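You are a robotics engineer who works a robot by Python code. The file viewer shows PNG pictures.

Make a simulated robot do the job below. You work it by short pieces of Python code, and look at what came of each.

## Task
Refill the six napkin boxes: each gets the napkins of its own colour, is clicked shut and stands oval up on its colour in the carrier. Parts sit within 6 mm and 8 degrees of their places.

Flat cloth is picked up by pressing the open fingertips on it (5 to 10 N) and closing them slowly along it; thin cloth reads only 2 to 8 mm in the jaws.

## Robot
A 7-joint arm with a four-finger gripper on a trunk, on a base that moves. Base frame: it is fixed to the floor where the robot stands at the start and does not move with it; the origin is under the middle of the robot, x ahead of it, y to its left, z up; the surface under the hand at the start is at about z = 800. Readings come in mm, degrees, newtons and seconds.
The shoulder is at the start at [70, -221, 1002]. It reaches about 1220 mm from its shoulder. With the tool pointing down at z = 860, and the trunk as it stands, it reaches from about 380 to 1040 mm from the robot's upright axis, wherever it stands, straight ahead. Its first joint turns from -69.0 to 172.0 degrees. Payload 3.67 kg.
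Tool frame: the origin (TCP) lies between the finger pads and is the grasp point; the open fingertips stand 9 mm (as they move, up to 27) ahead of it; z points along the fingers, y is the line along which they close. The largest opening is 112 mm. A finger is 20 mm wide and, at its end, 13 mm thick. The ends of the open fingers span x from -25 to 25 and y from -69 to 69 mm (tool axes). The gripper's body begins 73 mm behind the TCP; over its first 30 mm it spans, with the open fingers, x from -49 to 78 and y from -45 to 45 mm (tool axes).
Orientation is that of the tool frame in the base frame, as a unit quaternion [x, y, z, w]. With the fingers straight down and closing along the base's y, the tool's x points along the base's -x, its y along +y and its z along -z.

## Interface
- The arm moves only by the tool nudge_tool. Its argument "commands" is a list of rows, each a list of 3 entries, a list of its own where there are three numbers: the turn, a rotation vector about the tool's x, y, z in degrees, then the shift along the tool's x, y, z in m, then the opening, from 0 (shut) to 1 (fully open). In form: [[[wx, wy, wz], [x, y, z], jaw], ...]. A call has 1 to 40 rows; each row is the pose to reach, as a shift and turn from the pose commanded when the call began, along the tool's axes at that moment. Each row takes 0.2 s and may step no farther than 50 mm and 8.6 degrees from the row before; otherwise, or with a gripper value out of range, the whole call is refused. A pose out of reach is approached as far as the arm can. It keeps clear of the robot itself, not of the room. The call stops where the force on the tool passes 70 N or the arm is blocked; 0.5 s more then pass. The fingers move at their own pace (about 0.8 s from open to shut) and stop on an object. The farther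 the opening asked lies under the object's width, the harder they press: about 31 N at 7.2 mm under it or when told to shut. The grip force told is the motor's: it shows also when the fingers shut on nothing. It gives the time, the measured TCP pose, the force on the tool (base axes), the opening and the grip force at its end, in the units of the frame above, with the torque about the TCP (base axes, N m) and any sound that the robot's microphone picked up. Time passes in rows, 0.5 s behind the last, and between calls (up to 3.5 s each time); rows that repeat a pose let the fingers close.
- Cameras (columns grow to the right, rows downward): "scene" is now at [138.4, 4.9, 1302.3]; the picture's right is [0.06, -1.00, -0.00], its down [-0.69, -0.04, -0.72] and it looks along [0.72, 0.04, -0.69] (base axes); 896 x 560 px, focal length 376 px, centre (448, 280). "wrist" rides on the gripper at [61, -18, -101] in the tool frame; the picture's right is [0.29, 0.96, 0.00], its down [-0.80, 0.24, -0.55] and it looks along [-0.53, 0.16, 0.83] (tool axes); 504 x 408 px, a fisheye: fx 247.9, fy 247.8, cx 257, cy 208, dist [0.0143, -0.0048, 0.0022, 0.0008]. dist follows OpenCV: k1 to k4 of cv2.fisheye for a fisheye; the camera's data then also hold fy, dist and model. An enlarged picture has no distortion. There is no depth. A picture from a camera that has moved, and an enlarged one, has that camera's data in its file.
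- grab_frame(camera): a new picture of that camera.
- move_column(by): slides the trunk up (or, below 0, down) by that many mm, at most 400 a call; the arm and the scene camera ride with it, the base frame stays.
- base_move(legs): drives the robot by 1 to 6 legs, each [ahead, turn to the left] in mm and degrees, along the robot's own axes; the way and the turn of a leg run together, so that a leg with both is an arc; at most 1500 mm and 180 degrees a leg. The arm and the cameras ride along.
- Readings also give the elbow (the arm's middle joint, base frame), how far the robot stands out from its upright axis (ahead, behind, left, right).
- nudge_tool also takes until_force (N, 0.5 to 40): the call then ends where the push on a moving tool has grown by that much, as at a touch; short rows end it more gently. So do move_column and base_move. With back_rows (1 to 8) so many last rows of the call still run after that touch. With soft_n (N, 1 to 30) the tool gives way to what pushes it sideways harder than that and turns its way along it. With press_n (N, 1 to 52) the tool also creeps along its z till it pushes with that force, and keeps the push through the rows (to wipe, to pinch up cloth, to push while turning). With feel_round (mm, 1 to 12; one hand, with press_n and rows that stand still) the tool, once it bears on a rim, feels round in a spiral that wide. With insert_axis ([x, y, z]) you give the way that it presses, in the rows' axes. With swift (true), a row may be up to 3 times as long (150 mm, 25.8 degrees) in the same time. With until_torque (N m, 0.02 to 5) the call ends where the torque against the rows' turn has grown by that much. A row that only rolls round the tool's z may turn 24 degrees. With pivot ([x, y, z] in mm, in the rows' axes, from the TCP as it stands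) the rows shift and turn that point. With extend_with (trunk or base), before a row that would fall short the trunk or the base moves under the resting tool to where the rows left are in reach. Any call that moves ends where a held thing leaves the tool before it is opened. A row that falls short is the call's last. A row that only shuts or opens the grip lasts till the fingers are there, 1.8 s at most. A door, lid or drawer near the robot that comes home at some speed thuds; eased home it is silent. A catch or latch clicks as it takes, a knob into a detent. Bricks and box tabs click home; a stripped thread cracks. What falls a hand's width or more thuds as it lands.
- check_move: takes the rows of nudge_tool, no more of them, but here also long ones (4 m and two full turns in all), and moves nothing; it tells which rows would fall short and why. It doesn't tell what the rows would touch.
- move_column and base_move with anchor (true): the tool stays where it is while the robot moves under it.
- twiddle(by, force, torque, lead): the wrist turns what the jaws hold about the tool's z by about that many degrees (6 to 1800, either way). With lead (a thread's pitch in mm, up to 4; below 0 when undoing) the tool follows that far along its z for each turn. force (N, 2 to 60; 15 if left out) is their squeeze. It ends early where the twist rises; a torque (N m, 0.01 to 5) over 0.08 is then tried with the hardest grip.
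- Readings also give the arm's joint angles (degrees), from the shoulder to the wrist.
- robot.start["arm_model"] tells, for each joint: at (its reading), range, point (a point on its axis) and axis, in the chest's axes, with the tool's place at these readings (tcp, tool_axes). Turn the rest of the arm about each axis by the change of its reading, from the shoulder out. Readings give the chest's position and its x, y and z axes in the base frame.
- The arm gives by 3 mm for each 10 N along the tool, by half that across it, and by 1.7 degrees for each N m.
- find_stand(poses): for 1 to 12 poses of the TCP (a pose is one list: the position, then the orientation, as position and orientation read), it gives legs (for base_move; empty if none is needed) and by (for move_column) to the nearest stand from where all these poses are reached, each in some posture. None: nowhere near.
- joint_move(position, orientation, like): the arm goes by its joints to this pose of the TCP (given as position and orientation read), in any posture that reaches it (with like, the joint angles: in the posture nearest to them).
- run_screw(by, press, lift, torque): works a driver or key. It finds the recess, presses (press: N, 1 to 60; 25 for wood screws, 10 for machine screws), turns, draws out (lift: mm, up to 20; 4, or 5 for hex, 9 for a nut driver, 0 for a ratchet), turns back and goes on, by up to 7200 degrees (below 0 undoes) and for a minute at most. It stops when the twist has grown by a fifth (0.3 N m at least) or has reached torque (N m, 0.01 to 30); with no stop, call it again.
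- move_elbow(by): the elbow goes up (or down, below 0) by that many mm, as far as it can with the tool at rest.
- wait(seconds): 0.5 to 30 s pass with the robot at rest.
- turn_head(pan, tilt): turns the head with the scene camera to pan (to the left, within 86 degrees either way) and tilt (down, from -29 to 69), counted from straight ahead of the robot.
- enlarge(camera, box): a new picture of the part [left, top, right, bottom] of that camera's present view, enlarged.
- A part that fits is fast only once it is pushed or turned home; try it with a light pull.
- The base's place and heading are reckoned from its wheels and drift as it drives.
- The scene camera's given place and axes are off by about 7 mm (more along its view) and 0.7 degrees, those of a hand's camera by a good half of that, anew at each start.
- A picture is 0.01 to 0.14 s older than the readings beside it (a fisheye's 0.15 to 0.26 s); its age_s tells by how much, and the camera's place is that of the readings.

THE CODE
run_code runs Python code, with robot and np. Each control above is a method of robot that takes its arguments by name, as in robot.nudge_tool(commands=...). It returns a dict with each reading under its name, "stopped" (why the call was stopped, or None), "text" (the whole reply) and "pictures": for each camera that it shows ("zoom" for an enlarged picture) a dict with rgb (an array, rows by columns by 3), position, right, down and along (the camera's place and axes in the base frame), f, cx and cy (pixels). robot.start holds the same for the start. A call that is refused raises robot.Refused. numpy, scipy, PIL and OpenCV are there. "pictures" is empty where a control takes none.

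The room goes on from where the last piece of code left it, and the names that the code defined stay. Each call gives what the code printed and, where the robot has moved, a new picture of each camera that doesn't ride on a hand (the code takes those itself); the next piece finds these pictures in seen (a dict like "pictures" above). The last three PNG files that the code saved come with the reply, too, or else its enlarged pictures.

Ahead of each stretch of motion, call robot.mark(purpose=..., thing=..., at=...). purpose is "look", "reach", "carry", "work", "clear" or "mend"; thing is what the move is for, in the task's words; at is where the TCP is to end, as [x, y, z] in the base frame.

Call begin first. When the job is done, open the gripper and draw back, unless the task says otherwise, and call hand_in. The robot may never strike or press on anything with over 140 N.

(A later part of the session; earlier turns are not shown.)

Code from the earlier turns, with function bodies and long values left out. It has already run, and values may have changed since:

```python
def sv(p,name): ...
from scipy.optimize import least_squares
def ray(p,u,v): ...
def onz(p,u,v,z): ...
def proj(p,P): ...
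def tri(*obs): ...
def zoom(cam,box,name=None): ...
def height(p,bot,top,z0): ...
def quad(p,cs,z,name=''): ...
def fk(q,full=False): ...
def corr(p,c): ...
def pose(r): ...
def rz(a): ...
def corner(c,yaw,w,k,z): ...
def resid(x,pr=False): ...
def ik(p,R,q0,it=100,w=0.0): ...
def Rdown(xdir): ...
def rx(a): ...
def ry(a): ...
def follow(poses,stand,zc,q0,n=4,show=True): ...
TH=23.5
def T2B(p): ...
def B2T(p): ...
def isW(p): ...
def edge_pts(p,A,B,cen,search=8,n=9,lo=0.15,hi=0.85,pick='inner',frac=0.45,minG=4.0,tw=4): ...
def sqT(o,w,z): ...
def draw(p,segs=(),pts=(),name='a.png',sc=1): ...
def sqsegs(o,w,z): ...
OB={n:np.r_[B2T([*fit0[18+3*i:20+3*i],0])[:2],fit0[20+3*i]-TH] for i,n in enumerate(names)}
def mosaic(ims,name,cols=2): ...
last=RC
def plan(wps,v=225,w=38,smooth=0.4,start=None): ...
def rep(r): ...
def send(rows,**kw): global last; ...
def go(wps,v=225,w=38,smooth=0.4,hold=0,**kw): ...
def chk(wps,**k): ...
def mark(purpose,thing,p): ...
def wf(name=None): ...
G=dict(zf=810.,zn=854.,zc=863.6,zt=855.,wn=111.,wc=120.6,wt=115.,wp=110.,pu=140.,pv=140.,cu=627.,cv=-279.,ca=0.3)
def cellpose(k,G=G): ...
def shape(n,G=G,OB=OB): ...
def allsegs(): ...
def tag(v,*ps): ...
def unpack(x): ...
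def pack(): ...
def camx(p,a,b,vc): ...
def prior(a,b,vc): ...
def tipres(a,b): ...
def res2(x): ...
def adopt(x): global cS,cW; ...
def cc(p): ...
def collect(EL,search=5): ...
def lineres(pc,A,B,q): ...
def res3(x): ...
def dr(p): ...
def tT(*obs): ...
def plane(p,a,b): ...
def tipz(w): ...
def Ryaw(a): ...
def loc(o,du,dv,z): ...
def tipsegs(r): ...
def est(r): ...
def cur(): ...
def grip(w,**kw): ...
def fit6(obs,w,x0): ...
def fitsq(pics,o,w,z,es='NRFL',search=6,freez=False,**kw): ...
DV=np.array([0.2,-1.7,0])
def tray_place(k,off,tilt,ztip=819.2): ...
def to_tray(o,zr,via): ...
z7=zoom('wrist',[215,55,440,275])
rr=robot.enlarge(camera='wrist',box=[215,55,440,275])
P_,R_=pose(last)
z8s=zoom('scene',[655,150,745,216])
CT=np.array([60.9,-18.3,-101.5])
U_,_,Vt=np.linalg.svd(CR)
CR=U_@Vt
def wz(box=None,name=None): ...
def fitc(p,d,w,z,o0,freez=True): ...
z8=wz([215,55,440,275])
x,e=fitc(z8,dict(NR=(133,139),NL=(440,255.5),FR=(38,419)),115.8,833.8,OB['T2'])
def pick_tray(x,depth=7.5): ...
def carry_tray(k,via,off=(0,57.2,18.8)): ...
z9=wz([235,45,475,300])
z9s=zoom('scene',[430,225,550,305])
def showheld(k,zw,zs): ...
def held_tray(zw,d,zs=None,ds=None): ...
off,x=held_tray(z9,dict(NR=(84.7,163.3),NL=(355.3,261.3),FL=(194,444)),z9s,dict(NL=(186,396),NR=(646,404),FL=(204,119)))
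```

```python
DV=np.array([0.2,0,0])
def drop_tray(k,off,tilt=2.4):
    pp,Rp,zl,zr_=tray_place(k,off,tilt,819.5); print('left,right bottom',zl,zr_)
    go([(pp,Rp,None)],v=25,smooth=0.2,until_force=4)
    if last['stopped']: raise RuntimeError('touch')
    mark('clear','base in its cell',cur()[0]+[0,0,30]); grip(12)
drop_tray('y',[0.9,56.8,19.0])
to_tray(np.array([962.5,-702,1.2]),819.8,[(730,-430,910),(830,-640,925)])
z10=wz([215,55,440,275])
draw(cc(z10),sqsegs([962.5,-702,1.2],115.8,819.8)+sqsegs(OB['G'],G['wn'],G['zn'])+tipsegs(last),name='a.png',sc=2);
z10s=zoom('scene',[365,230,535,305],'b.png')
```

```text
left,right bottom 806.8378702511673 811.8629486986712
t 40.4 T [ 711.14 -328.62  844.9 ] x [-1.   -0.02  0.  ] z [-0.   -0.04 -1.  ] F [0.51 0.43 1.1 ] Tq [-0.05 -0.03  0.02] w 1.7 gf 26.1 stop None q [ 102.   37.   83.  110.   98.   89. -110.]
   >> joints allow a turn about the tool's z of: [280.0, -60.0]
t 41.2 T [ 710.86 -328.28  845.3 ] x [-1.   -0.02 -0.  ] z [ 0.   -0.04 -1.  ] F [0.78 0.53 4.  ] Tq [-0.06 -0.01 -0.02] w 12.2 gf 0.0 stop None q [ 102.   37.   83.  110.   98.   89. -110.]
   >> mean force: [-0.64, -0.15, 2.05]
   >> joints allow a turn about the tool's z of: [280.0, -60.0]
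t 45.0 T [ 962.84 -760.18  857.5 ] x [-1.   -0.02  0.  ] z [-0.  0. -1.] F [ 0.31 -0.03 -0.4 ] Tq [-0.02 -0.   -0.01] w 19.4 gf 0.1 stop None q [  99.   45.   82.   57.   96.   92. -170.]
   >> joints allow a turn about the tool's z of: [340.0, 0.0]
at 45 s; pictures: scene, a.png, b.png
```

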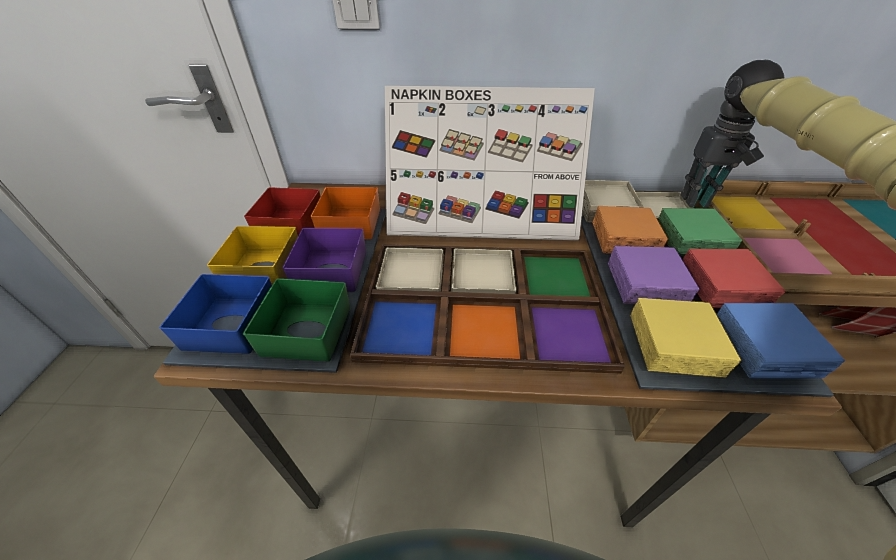

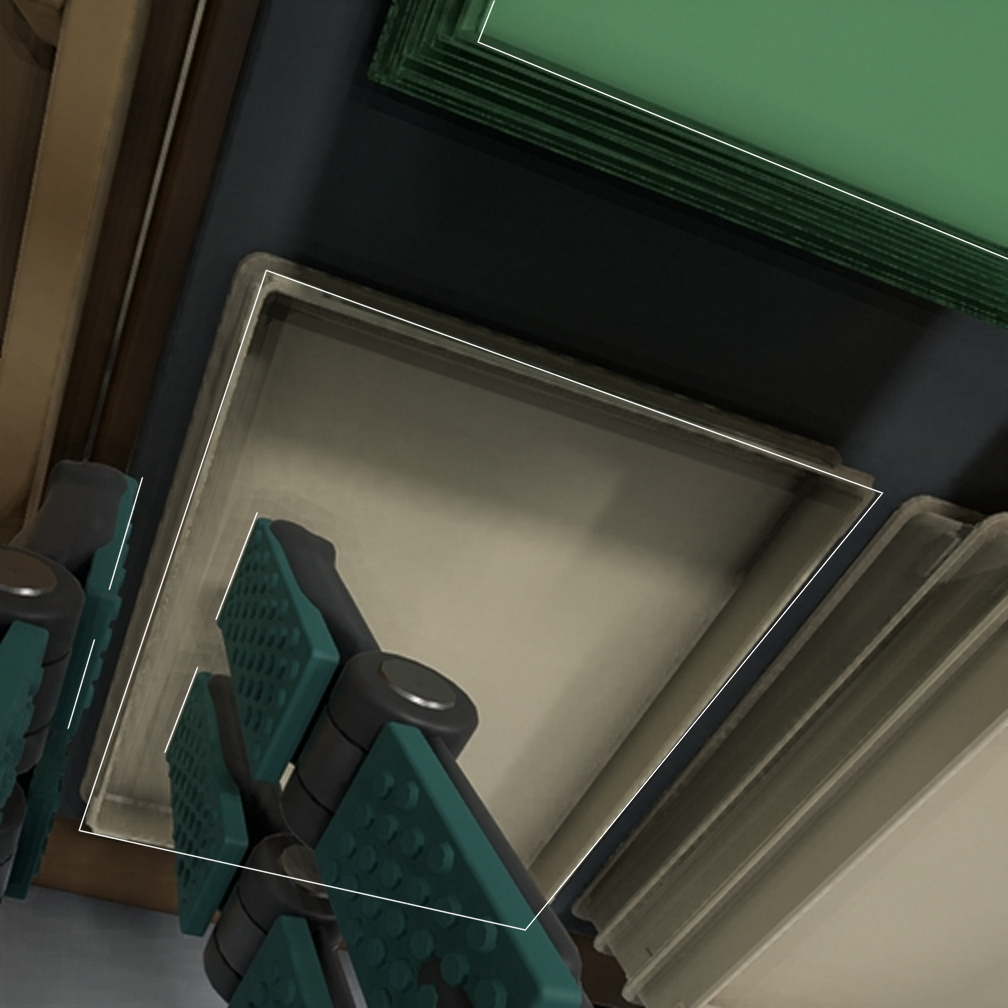

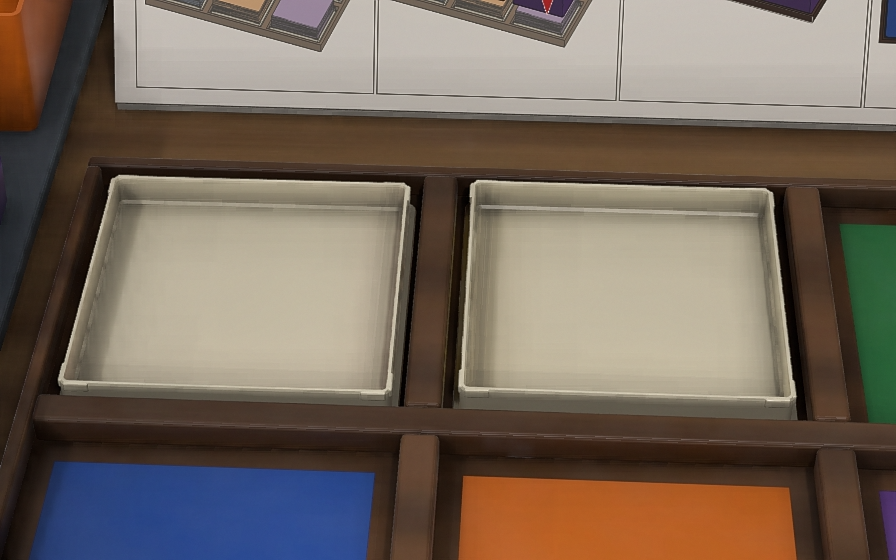

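```python
x,e=fitc(z10,dict(NR=(132.5,137),NL=(439,245),FR=(42,415)),115.8,819.8,[962.5,-702,1.2]); print(x,e)
pick_tray(x)
carry_tray('g',[(800,-630,930)])
z11=wz([235,45,475,300]); z11s=zoom('scene',[500,225,620,305])
def showheld(k,zw,zs,off=(0,56.8,19)):
    c=cellpose(k); p,R=cur()
    cs=[T2B(p+R@(np.array(off)+[a*57.9,b*57.9,0])) for a,b in ((1,1),(1,-1),(-1,-1),(-1,1))]; sg=[(cs[i],cs[(i+1)%4]) for i in range(4)]
    mosaic([draw(cc(zw),sqsegs(c,127,818.3)+sg,name=None,sc=1.5),draw(cc(zs),sqsegs(c,127,818.3)+sg,name=None)],'a.png')
showheld('g',z11,z11s)
```

```text
[ 962.68 -701.4     1.61  818.52] 0.9
t 46.8 T [ 965.78 -757.42  837.  ] x [-1.   -0.03 -0.  ] z [ 0. -0. -1.] F [-0.1  -0.72  3.  ] Tq [0.04 0.02 0.02] w 19.4 gf 0.0 stop None q [  98.   45.   82.   57.   96.   91. -170.]
   >> joints allow a turn about the tool's z of: [340.0, 0.0]
t 47.4 T [ 965.49 -757.84  835.5 ] x [-1.   -0.03 -0.  ] z [ 0.   -0.01 -1.  ] F [-0.17 -0.14  1.7 ] Tq [-0.04  0.04  0.03] w 1.6 gf 26.4 stop None q [  98.   45.   82.   57.   96.   91. -170.]
   >> mean force: [-0.05, -0.14, 2.46]
   >> joints allow a turn about the tool's z of: [340.0, 0.0]
t 51.1 T [ 712.45 -469.31  863.4 ] x [-1.   -0.02 -0.  ] z [ 0.   -0.03 -1.  ] F [-0.43 -0.25 -0.6 ] Tq [-0.01  0.   -0.05] w 1.6 gf 25.8 stop None q [ 103.   51.   83.  112.   98.   92. -121.]
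   >> joints allow a turn about the tool's z of: [290.0, -50.0]
at 51 s; pictures: scene, a.png
```

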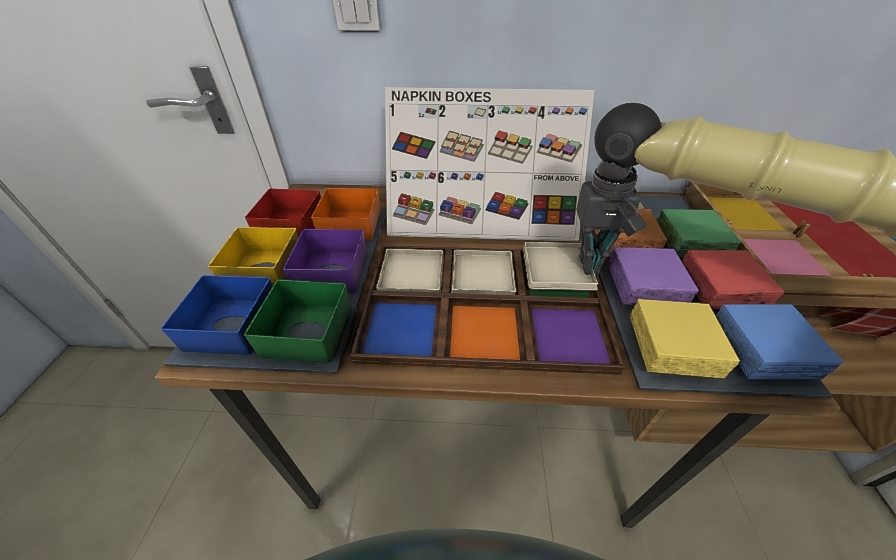

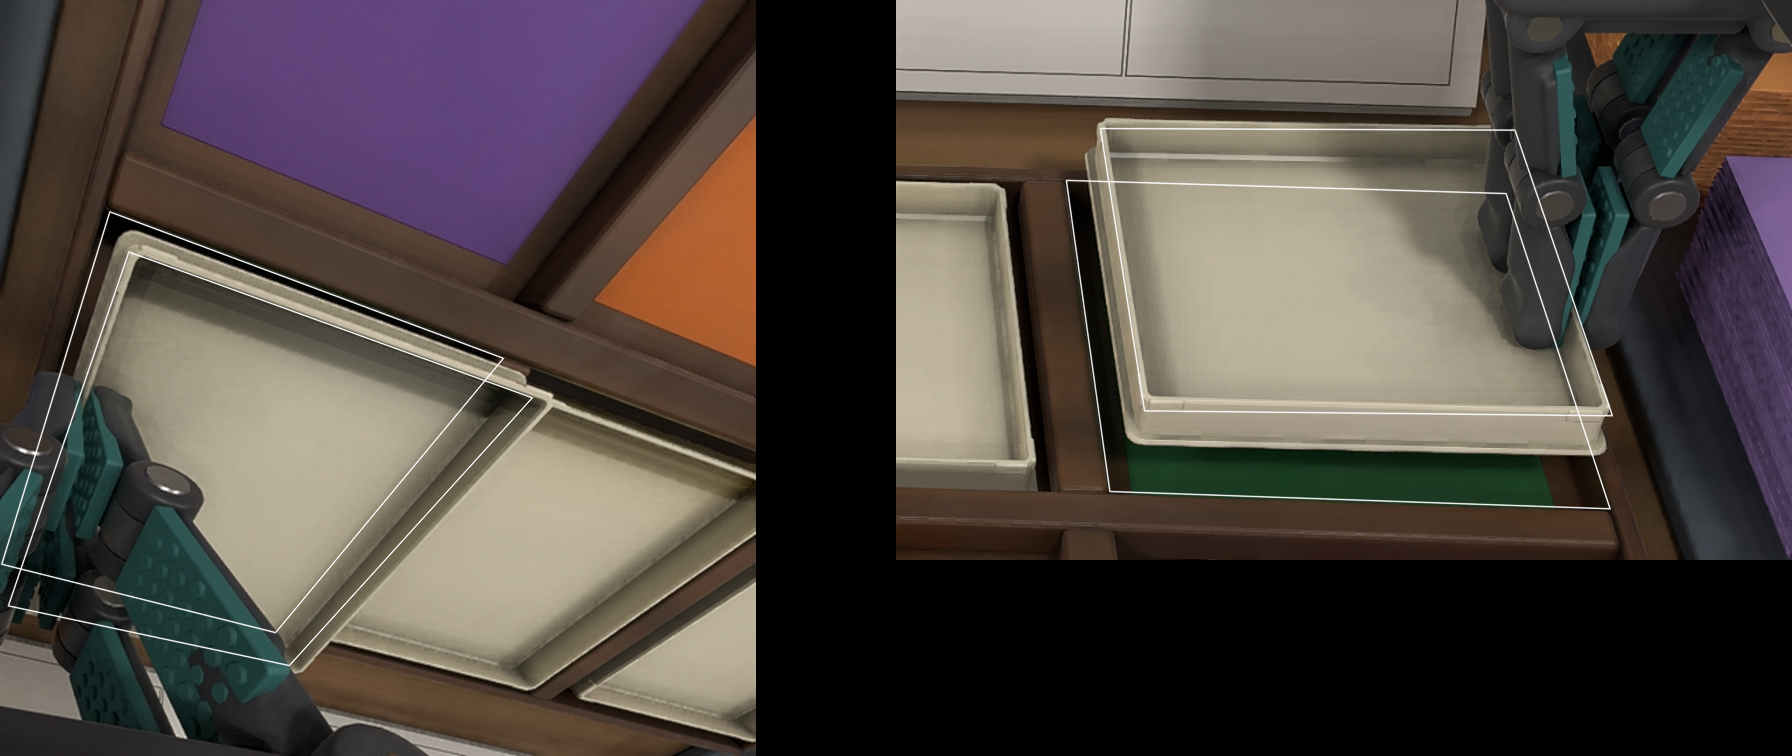

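```python
off,x=held_tray(z11,dict(NR=(89,162),NL=(369,266),FL=(199,449)),z11s,dict(NL=(244,398),NR=(712,405),FL=(203,118)))
def drop_tray(k,off,tilt=None):
    if tilt is None: tilt=np.degrees((820+25.2-off[2]-14-807.3)/117)
    pp,Rp,zl,zr_=tray_place(k,off,tilt,820); print('tilt',tilt,'left,right bottom',zl,zr_)
    go([(pp,Rp,None)],v=25,smooth=0.2,until_force=4)
    if last['stopped']: raise RuntimeError('touch')
    mark('clear','base in its cell',cur()[0]+[0,0,30]); grip(12)
drop_tray('g',[off[0],56.9,off[2]])
p,R=cur(); o=OB['T1']; pg=loc(o,0,-57,847.3+26.8+12)
mark('reach','next base on the stack',pg-[0,0,19])
go([(p+[0,0,22],None,None,110),((730,-480,915),Ryaw(o[2]),20),((830,-580,925),None,None),(pg+[-22,3,32],None,None),(pg,None,None,120)])
z12=wz([215,55,440,275])
draw(cc(z12),sqsegs(o,115.8,847.3)+sqsegs(OB['O'],G['wn'],G['zn'])+tipsegs(last),name='a.png',sc=2);
```

```text
[ 710.31 -411.84  847.34   -1.65    0.04    0.87] 4.3 off [ 1.01 58.02 14.74]
tilt 4.487782255820598 left,right bottom 807.4052949979045 816.7948763694897
t 52.4 T [ 712.72 -464.19  844.9 ] x [-1.   -0.02 -0.  ] z [ 0.01 -0.08 -1.  ] F [-0.58 -0.08 -0.6 ] Tq [-0.04  0.01  0.01] w 1.6 gf 26.8 stop None q [ 103.   50.   81.  112.   96.   92. -120.]
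   >> joints allow a turn about the tool's z of: [290.0, -50.0]
t 53.0 T [ 712.78 -464.55  845.2 ] x [-1.   -0.02 -0.  ] z [ 0.   -0.08 -1.  ] F [-0.04  0.67  1.  ] Tq [-0.02  0.07  0.02] w 11.8 gf 0.1 stop None q [ 103.   50.   81.  112.   96.   92. -120.]
   >> mean force: [-0.17, 0.09, 0.6]
   >> joints allow a turn about the tool's z of: [290.0, -50.0]
t 55.9 T [ 962.24 -621.11  884.8 ] x [-1.   -0.02  0.  ] z [-0.  0. -1.] F [-0.53 -0.21  0.4 ] Tq [0.02 0.01 0.03] w 19.8 gf 0.0 stop None q [ 100.   40.   83.   65.   97.   94. -157.]
   >> joints allow a turn about the tool's z of: [330.0, -10.0]
at 56 s; pictures: scene, a.png
```

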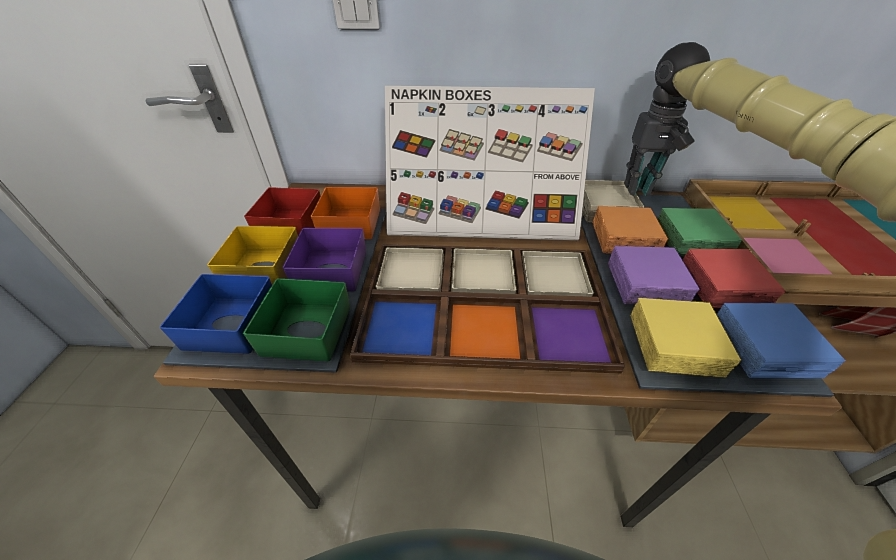

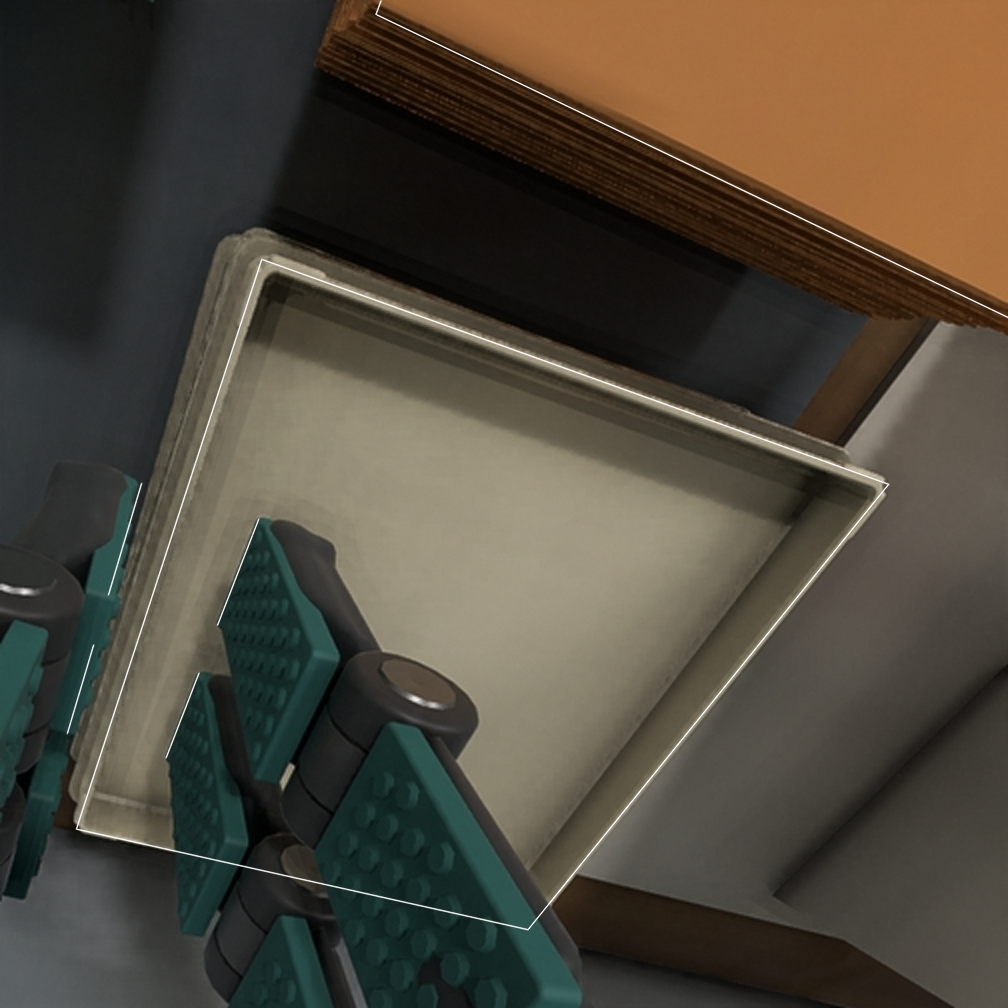

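```python
def carry_tray(k,via,off=(0.5,57,18.8)):
    pp,Rp,_,_=tray_place(k,off,2.4,820+18); p,R=cur()
    mark('carry','base to its cell in the carrier',pp-[0,0,18])
    go([(p+[0,0,18],None,None,80),(np.r_[p[0]-8,p[1]-2,900],None,None,150),(np.r_[p[0]-50,p[1]-4,928],None,None)]+[(v_,Ryaw(1.15),None) for v_ in via]+[(pp+[8,-22,35],Rp,None),(pp,None,None,100)])
pick_tray(np.r_[OB['T1'],847.5],7)
carry_tray('b',[(760,-600,930),(660,-430,920)])
z13=wz([235,45,475,300]); z13s=zoom('scene',[350,270,480,365])
showheld('b',z13,z13s)
```

```text
t 57.1 T [ 962.03 -620.58  866.6 ] x [-1.   -0.03 -0.  ] z [ 0. -0. -1.] F [ 0.16 -0.39 -0.8 ] Tq [-0.   -0.01  0.  ] w 19.8 gf 0.0 stop None q [ 100.   41.   83.   66.   97.   92. -157.]
   >> joints allow a turn about the tool's z of: [330.0, -10.0]
t 57.6 T [ 962.33 -620.16  866.8 ] x [-1.   -0.03 -0.  ] z [ 0. -0. -1.] F [-0.14  0.17  0.4 ] Tq [-0.01 -0.03  0.02] w 1.8 gf 26.5 stop None q [ 100.   41.   83.   66.   97.   92. -157.]
   >> mean force: [-0.06, 0.23, 0.24]
   >> joints allow a turn about the tool's z of: [330.0, -10.0]
t 62.1 T [ 566.09 -190.75  865.3 ] x [-1.   -0.02  0.  ] z [-0.   -0.04 -1.  ] F [-0.45 -0.79  0.1 ] Tq [-0.    0.02 -0.01] w 1.8 gf 25.8 stop None q [106.  25.  85. 120. 103.  86. -87.]
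   >> joints allow a turn about the tool's z of: [300.0, -80.0]
at 62 s; pictures: scene, a.png
```

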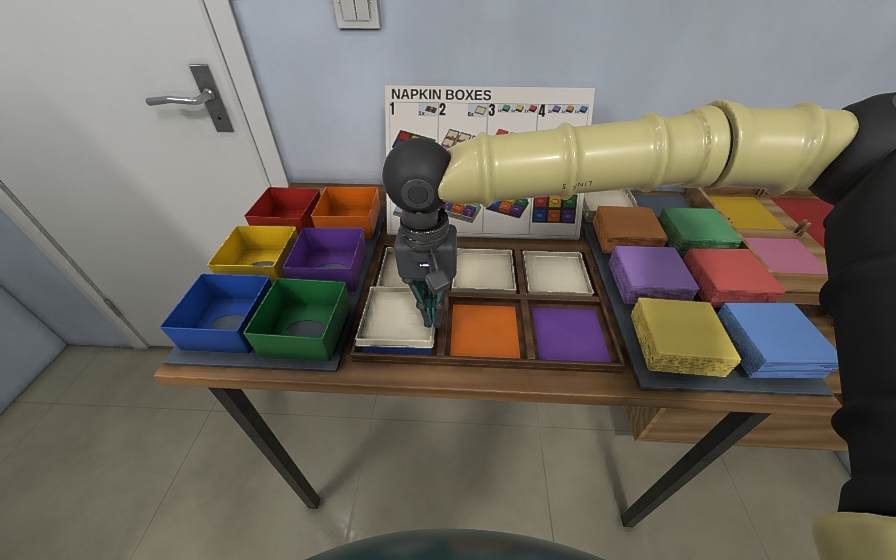

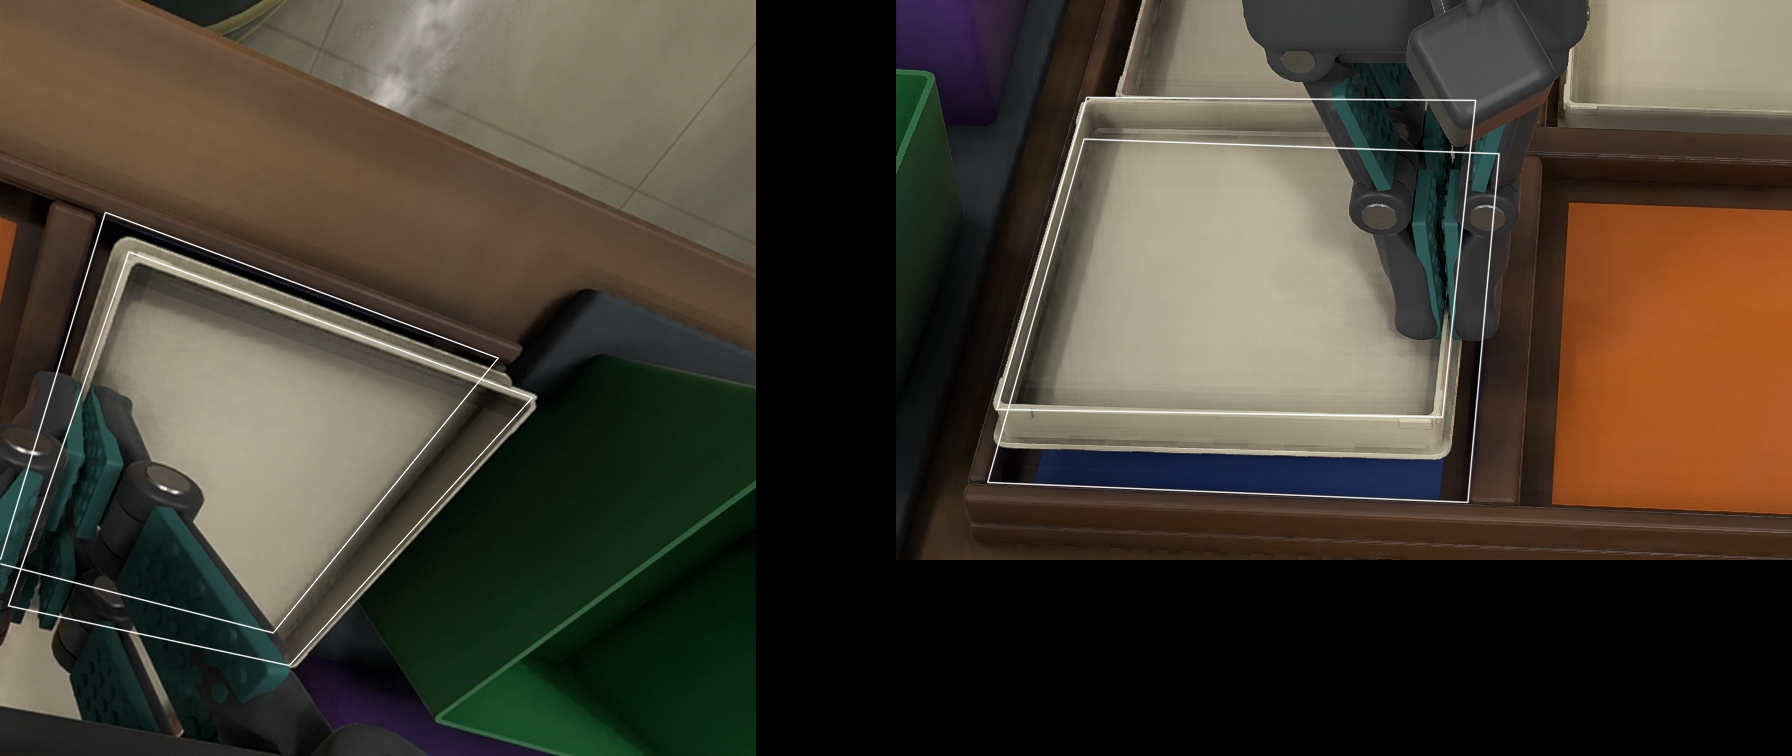

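```python
DV=np.array([0.2,-1.2,0]); drop_tray('b',[0.3,57,18.5])
def to_left_tray(zr,via):
    p,R=cur(); o=OB['T1']; pg=loc(o,0,-57,zr+26.8+12)
    mark('reach','next base on the stack',pg-[0,0,19])
    go([(p+[0,0,22],None,None,110)]+[(v_,Ryaw(o[2]),20) for v_ in via]+[((830,-580,925),Ryaw(o[2]),20),((935,-617,915),None,None),(pg,None,None,120)])
    z=wz([215,55,440,275]); draw(cc(z),sqsegs(o,115.8,zr)+sqsegs(OB['O'],G['wn'],G['zn'])+tipsegs(last),name='a.png',sc=2); return z
z14=to_left_tray(833.3,[(620,-290,905)])
```

```text
tilt 2.6444205929115365 left,right bottom 807.3365261958879 812.8730216260633
t 63.8 T [ 567.06 -192.04  845.4 ] x [-1.   -0.02  0.  ] z [-0.   -0.05 -1.  ] F [-0.69  0.41  0.4 ] Tq [-0.02 -0.04 -0.06] w 1.8 gf 27.1 stop stopped in row 5: the force on the tool changed by as much as was asked; the commanded pose now lies on the row's line, as far along as the tool got q [104.  25.  84. 121. 101.  86. -86.]
   >> joints allow a turn about the tool's z of: [300.0, -80.0]
   >> stopped in row 5: the force on the tool changed by as much as was asked; the commanded pose now lies on the row's line, as far along as the tool got
Traceback (most recent call last):
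  File "code44", line 1, in <module>
    DV=np.array([0.2,-1.2,0]); drop_tray('b',[0.3,57,18.5])
                               ~~~~~~~~~^^^^^^^^^^^^^^^^^^^
  File "code42", line 6, in drop_tray
    if last['stopped']: raise RuntimeError('touch')
                        ^^^^^^^^^^^^^^^^^^^^^^^^^^^
RuntimeError: touch
at 64 s; pictures: scene
```

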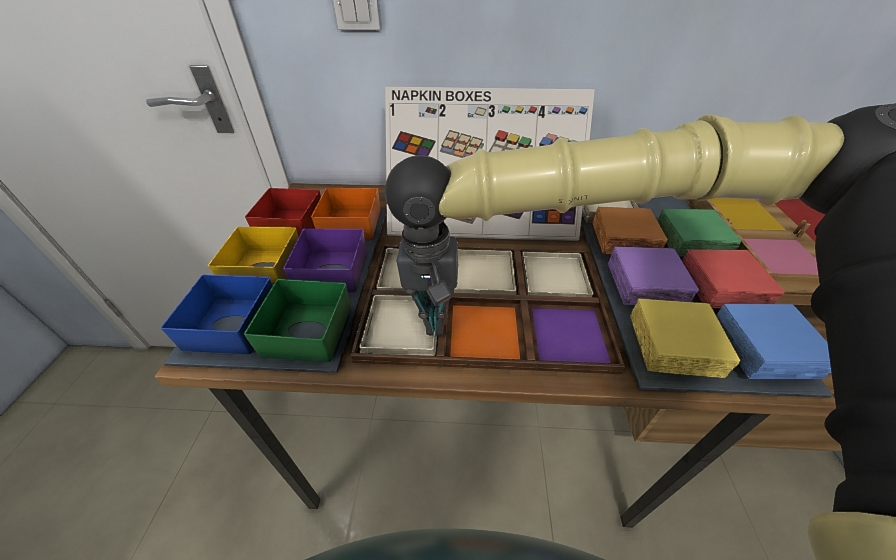

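```python
showheld('b',wz([235,45,475,300]),zoom('scene',[350,275,480,370]))
```

```text
at 64 s; pictures: a.png
```

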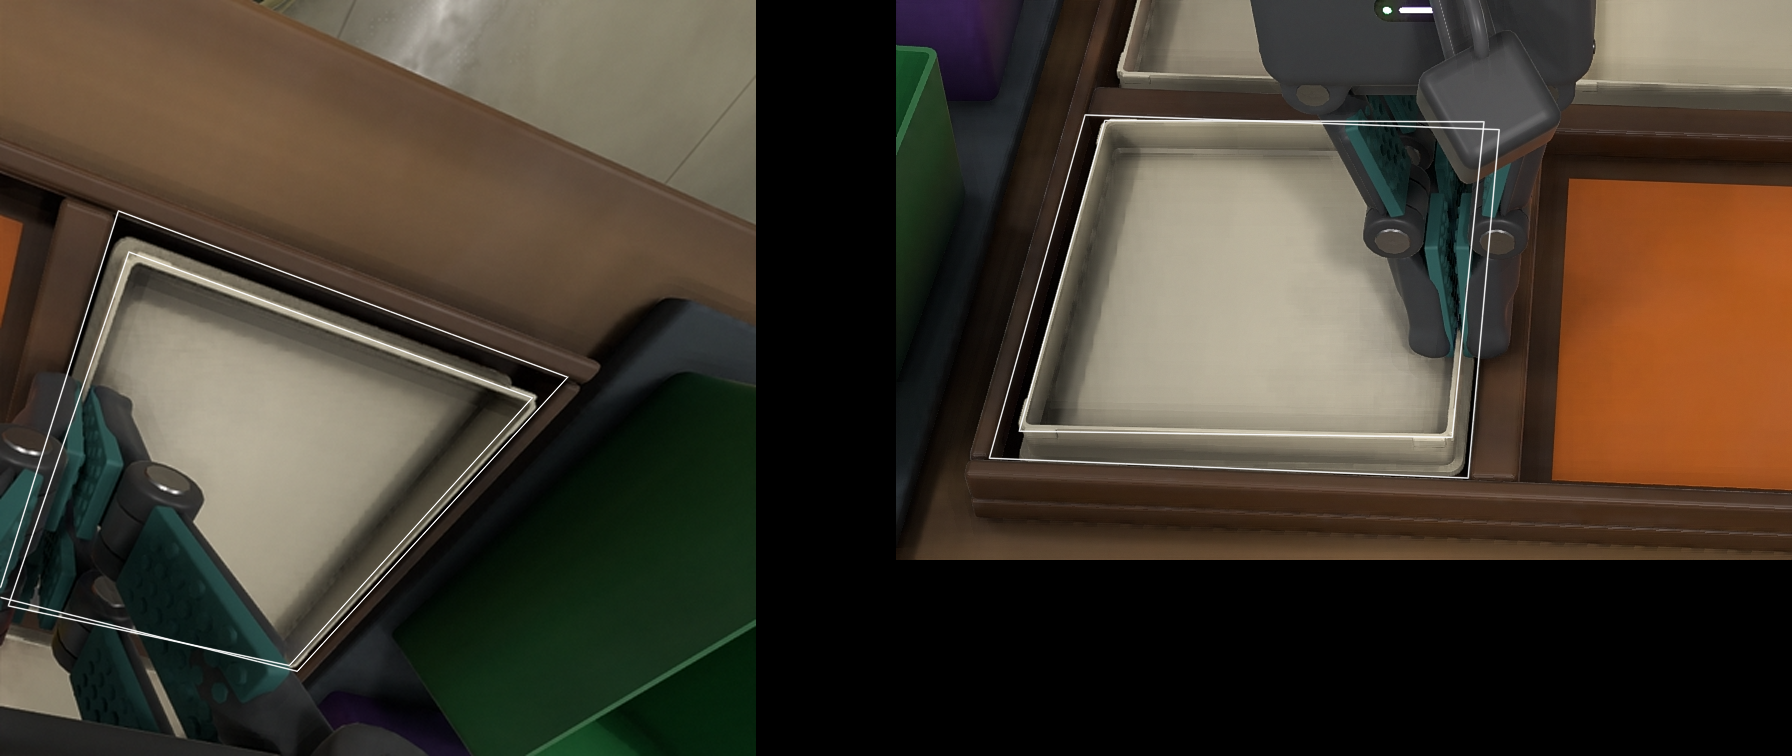

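```python
def release_tray():
    mark('clear','base in its cell',cur()[0]+[0,0,30]); send([[[0,0,0],[0,0,-0.0007],12/112]]*2)
def drop_tray(k,off,tilt=None):
    if tilt is None: tilt=np.degrees((820.3+25.2-off[2]-14-807.5)/117)
    pp,Rp,zl,zr_=tray_place(k,off,tilt,820.3)
    go([(pp,Rp,None)],v=25,smooth=0.2,until_force=4)
    if last['stopped'] and cur()[0][2]>pp[2]+2: raise RuntimeError('touch')
    release_tray()
release_tray()
def to_left_tray(zr,via):
    p,R=cur(); o=OB['T1']; pg=loc(o,0,-57,zr+26.8+12)
    mark('reach','next base on the stack',pg-[0,0,19])
    go([(p+[0,0,22],None,None,110)]+[(v_,Ryaw(o[2]),20) for v_ in via]+[((780,-570,925),Ryaw(o[2]),20),((935,-617,918),None,None),(pg,None,None,120)])
    z=wz([215,55,440,275]); draw(cc(z),sqsegs(o,115.8,zr)+sqsegs(OB['O'],G['wn'],G['zn'])+tipsegs(last),name='a.png',sc=2); return z
z14=to_left_tray(833.3,[(620,-290,905)])
```

```text
t 64.8 T [ 566.47 -194.4   846.6 ] x [-1.   -0.02  0.  ] z [-0.   -0.05 -1.  ] F [0.8  0.09 0.3 ] Tq [ 0.02 -0.04  0.  ] w 12.1 gf 0.1 stop None q [104.  25.  84. 121. 101.  86. -86.]
   >> joints allow a turn about the tool's z of: [300.0, -80.0]
t 69.1 T [ 962.51 -617.73  874.6 ] x [-1.   -0.03  0.  ] z [-0. -0. -1.] F [-0.22  0.75  0.1 ] Tq [-0.02  0.01  0.  ] w 20.2 gf 0.0 stop None q [ 100.   40.   83.   66.   97.   92. -157.]
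   >> joints allow a turn about the tool's z of: [330.0, -10.0]
at 69 s; pictures: scene, a.png
```

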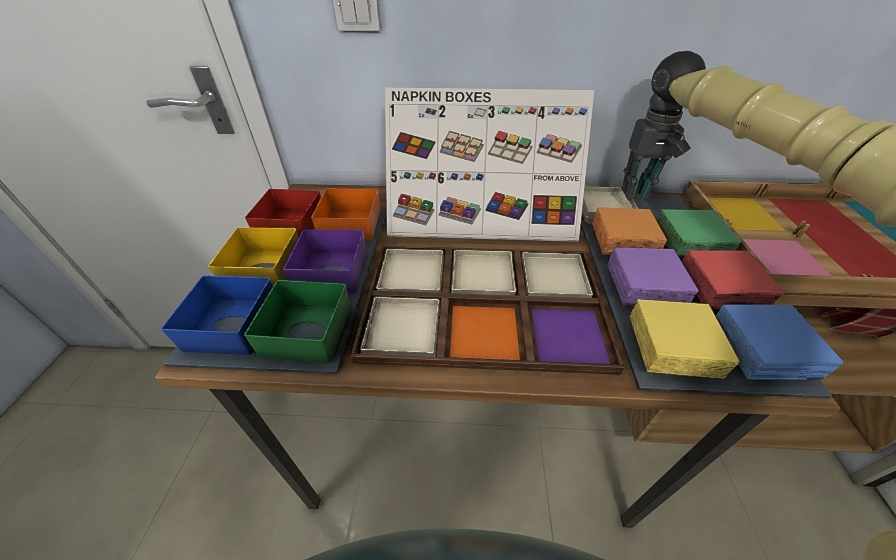

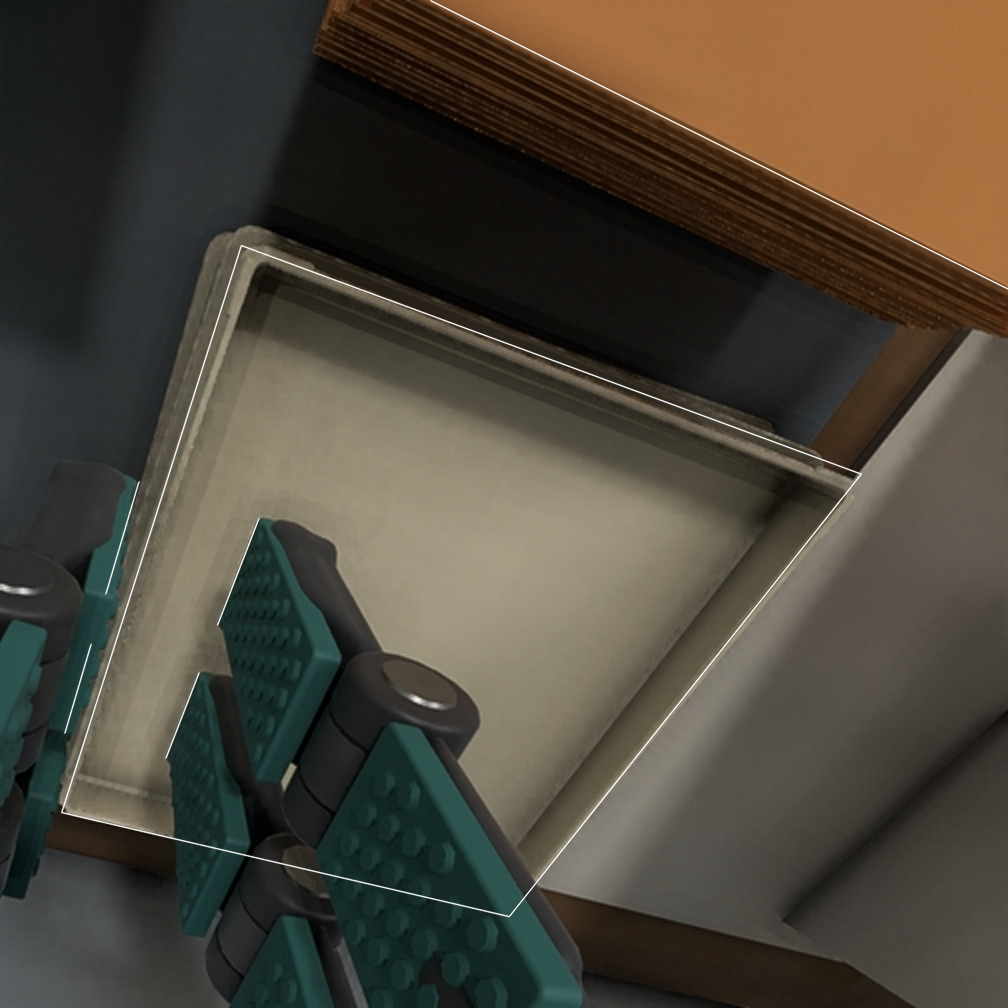

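```python
x,e=fitc(z14,dict(NR=(123,124.5),NL=(430,242),FR=(34,406)),115.8,833.3,OB['T1']); print(x,e)
x[3]=833.3; pick_tray(x,7)
DV=np.array([0.2,0,0])
carry_tray('o',[(760,-600,930),(660,-470,920)])
z15=wz([235,45,475,300]); z15s=zoom('scene',[425,270,555,365]); showheld('o',z15,z15s)
```

```text
[ 960.57 -563.44    0.94  832.66] 1.9
t 70.4 T [ 961.14 -620.63  853.1 ] x [-1.   -0.02  0.  ] z [-0. -0. -1.] F [ 0.21 -0.53  0.  ] Tq [0.   0.   0.02] w 20.2 gf 0.1 stop None q [  99.   41.   82.   66.   97.   91. -156.]
   >> joints allow a turn about the tool's z of: [330.0, -10.0]
t 71.1 T [ 960.21 -620.77  853.9 ] x [-1.   -0.02  0.  ] z [-0. -0. -1.] F [ 0.76 -0.   -0.3 ] Tq [-0.04  0.02  0.01] w 2.1 gf 26.6 stop None q [  99.   41.   82.   66.   97.   91. -156.]
   >> mean force: [0.25, 0.43, 0.09]
   >> joints allow a turn about the tool's z of: [330.0, -10.0]
t 75.0 T [ 569.4  -330.35  861.7 ] x [-1.   -0.01 -0.  ] z [ 0.   -0.04 -1.  ] F [ 0.08  0.18 -0.9 ] Tq [ 0.01 -0.01  0.02] w 2.1 gf 26.3 stop None q [106.  42.  84. 128. 101.  88. -96.]
   >> joints allow a turn about the tool's z of: [270.0, -70.0]
at 75 s; pictures: scene, a.png
```

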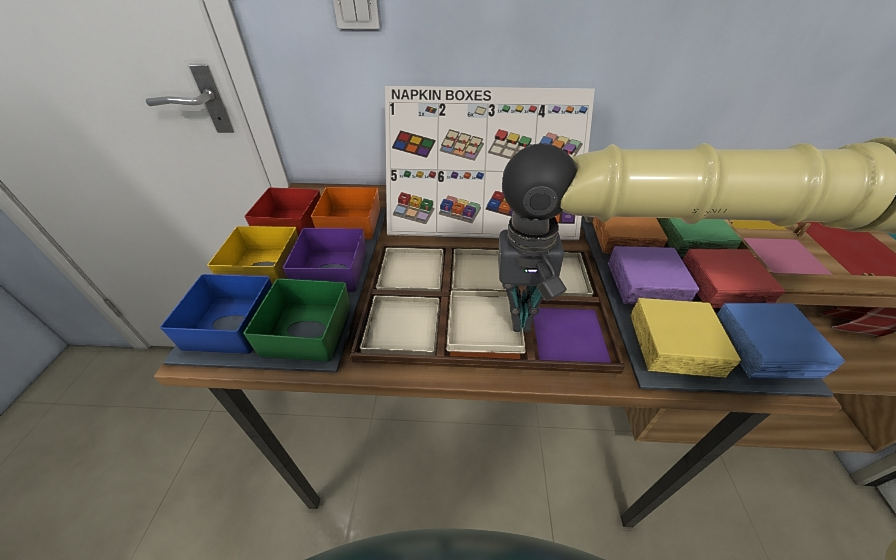

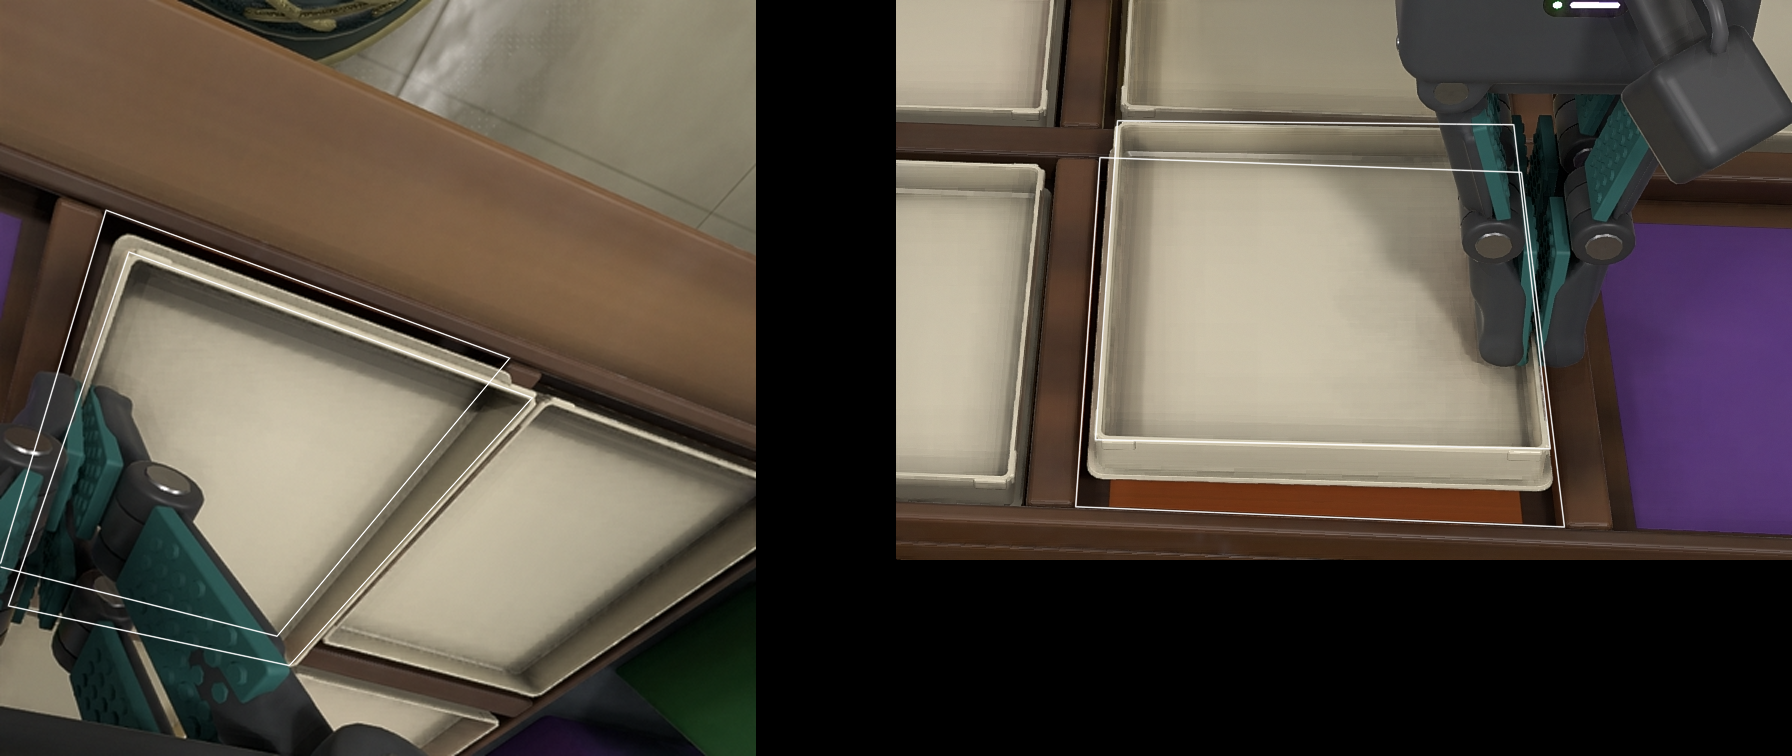

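```python
DV=np.array([0.3,-0.2,0]); drop_tray('o',[0.4,57,18.5])
z16=to_left_tray(819.3,[(620,-400,905)])
```

```text
t 76.4 T [ 569.66 -329.26  845.5 ] x [-1.   -0.02 -0.  ] z [ 0.   -0.05 -1.  ] F [-0.84 -0.18 -0.8 ] Tq [-0.02 -0.02  0.  ] w 2.1 gf 26.5 stop None q [105.  42.  83. 128. 100.  88. -96.]
   >> joints allow a turn about the tool's z of: [270.0, -70.0]
t 77.4 T [ 569.58 -331.19  846.6 ] x [-1.   -0.02 -0.  ] z [ 0.   -0.05 -1.  ] F [ 0.75 -0.54 -0.4 ] Tq [ 0.01 -0.03  0.  ] w 11.8 gf 0.1 stop None q [105.  42.  83. 128. 100.  88. -96.]
   >> joints allow a turn about the tool's z of: [270.0, -70.0]
t 81.3 T [ 962.22 -619.9   856.2 ] x [-1.   -0.03  0.  ] z [ 0.  0. -1.] F [ 0.22  0.01 -0.3 ] Tq [-0.02  0.02  0.  ] w 20.1 gf 0.1 stop None q [  99.   41.   82.   66.   97.   91. -157.]
   >> joints allow a turn about the tool's z of: [330.0, -10.0]
at 81 s; pictures: scene, a.png
```

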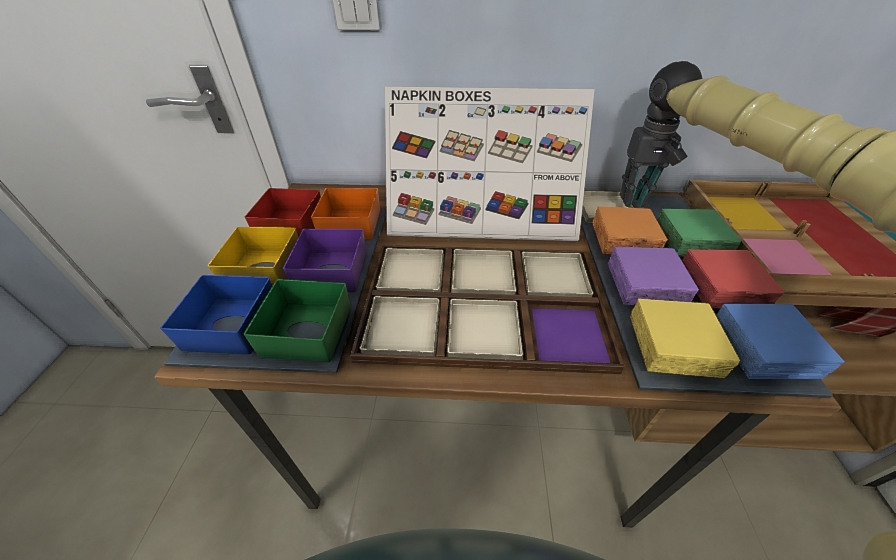

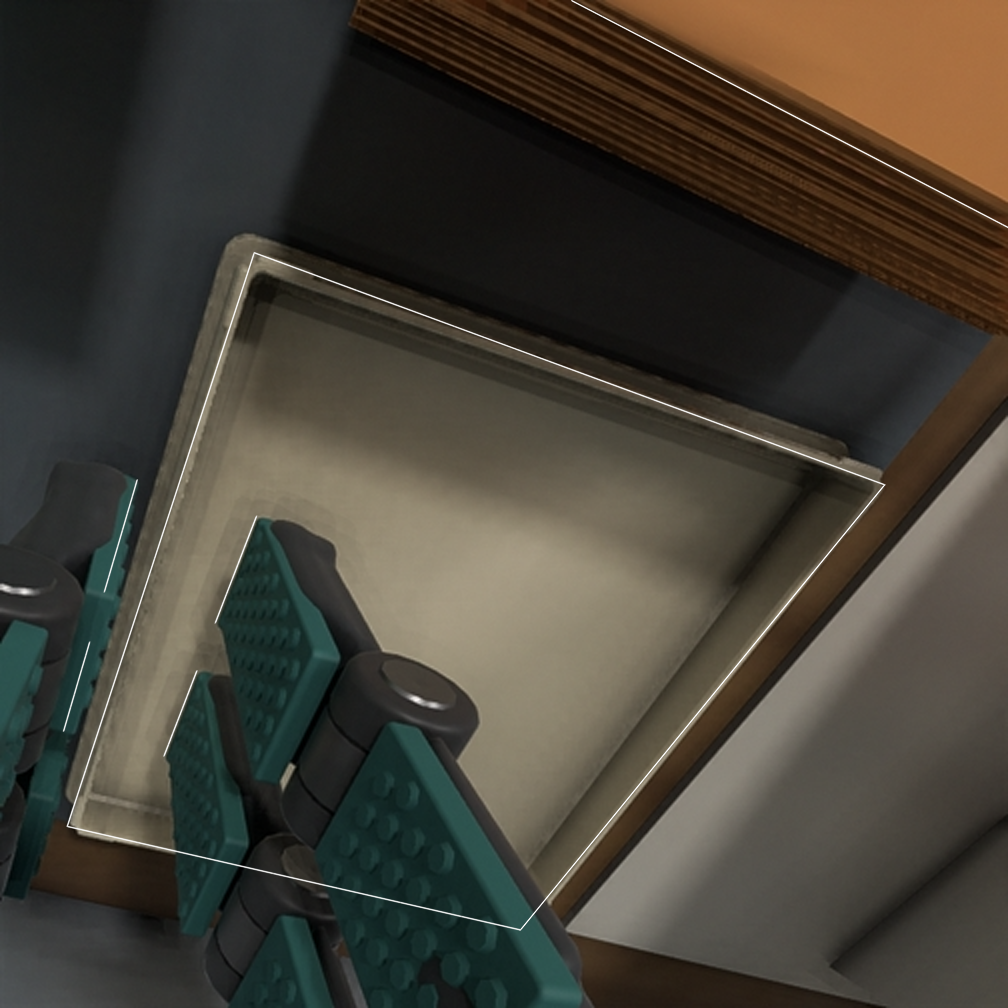

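```python
x,e=fitc(z16,dict(NR=(126,127.5),NL=(443,240),FR=(38,417)),115.8,819.3,OB['T1']); print(x,e)
pick_tray(x,7)
DV=np.array([0.2,0.5,0])
carry_tray('p',[(740,-590,930)])
z17=wz([235,45,475,300]); z17s=zoom('scene',[505,275,635,370]); showheld('p',z17,z17s)
```

```text
[ 959.75 -563.71    2.14  819.26] 1.9
t 82.7 T [ 961.21 -620.22  839.3 ] x [-1.   -0.03 -0.  ] z [ 0.  0. -1.] F [-1.13  0.16 -0.1 ] Tq [-0.02  0.01  0.  ] w 20.1 gf 0.1 stop None q [  98.   41.   82.   66.   97.   90. -157.]
   >> joints allow a turn about the tool's z of: [330.0, -10.0]
t 83.3 T [ 961.51 -620.79  839.6 ] x [-1.   -0.03 -0.  ] z [ 0.  0. -1.] F [ 0.28  0.64 -0.4 ] Tq [-0.02 -0.02  0.01] w 1.5 gf 26.0 stop None q [  98.   41.   82.   66.   97.   90. -157.]
   >> mean force: [-0.26, 0.2, 0.14]
   >> joints allow a turn about the tool's z of: [330.0, -10.0]
t 87.0 T [ 570.96 -469.95  863.5 ] x [-1.   -0.02 -0.  ] z [ 0.   -0.04 -1.  ] F [ 0.71  0.13 -1.1 ] Tq [-0.01 -0.02  0.  ] w 1.5 gf 26.5 stop None q [ 106.   59.   83.  131.  100.   92. -110.]
   >> joints allow a turn about the tool's z of: [280.0, -60.0]
at 87 s; pictures: scene, a.png
```

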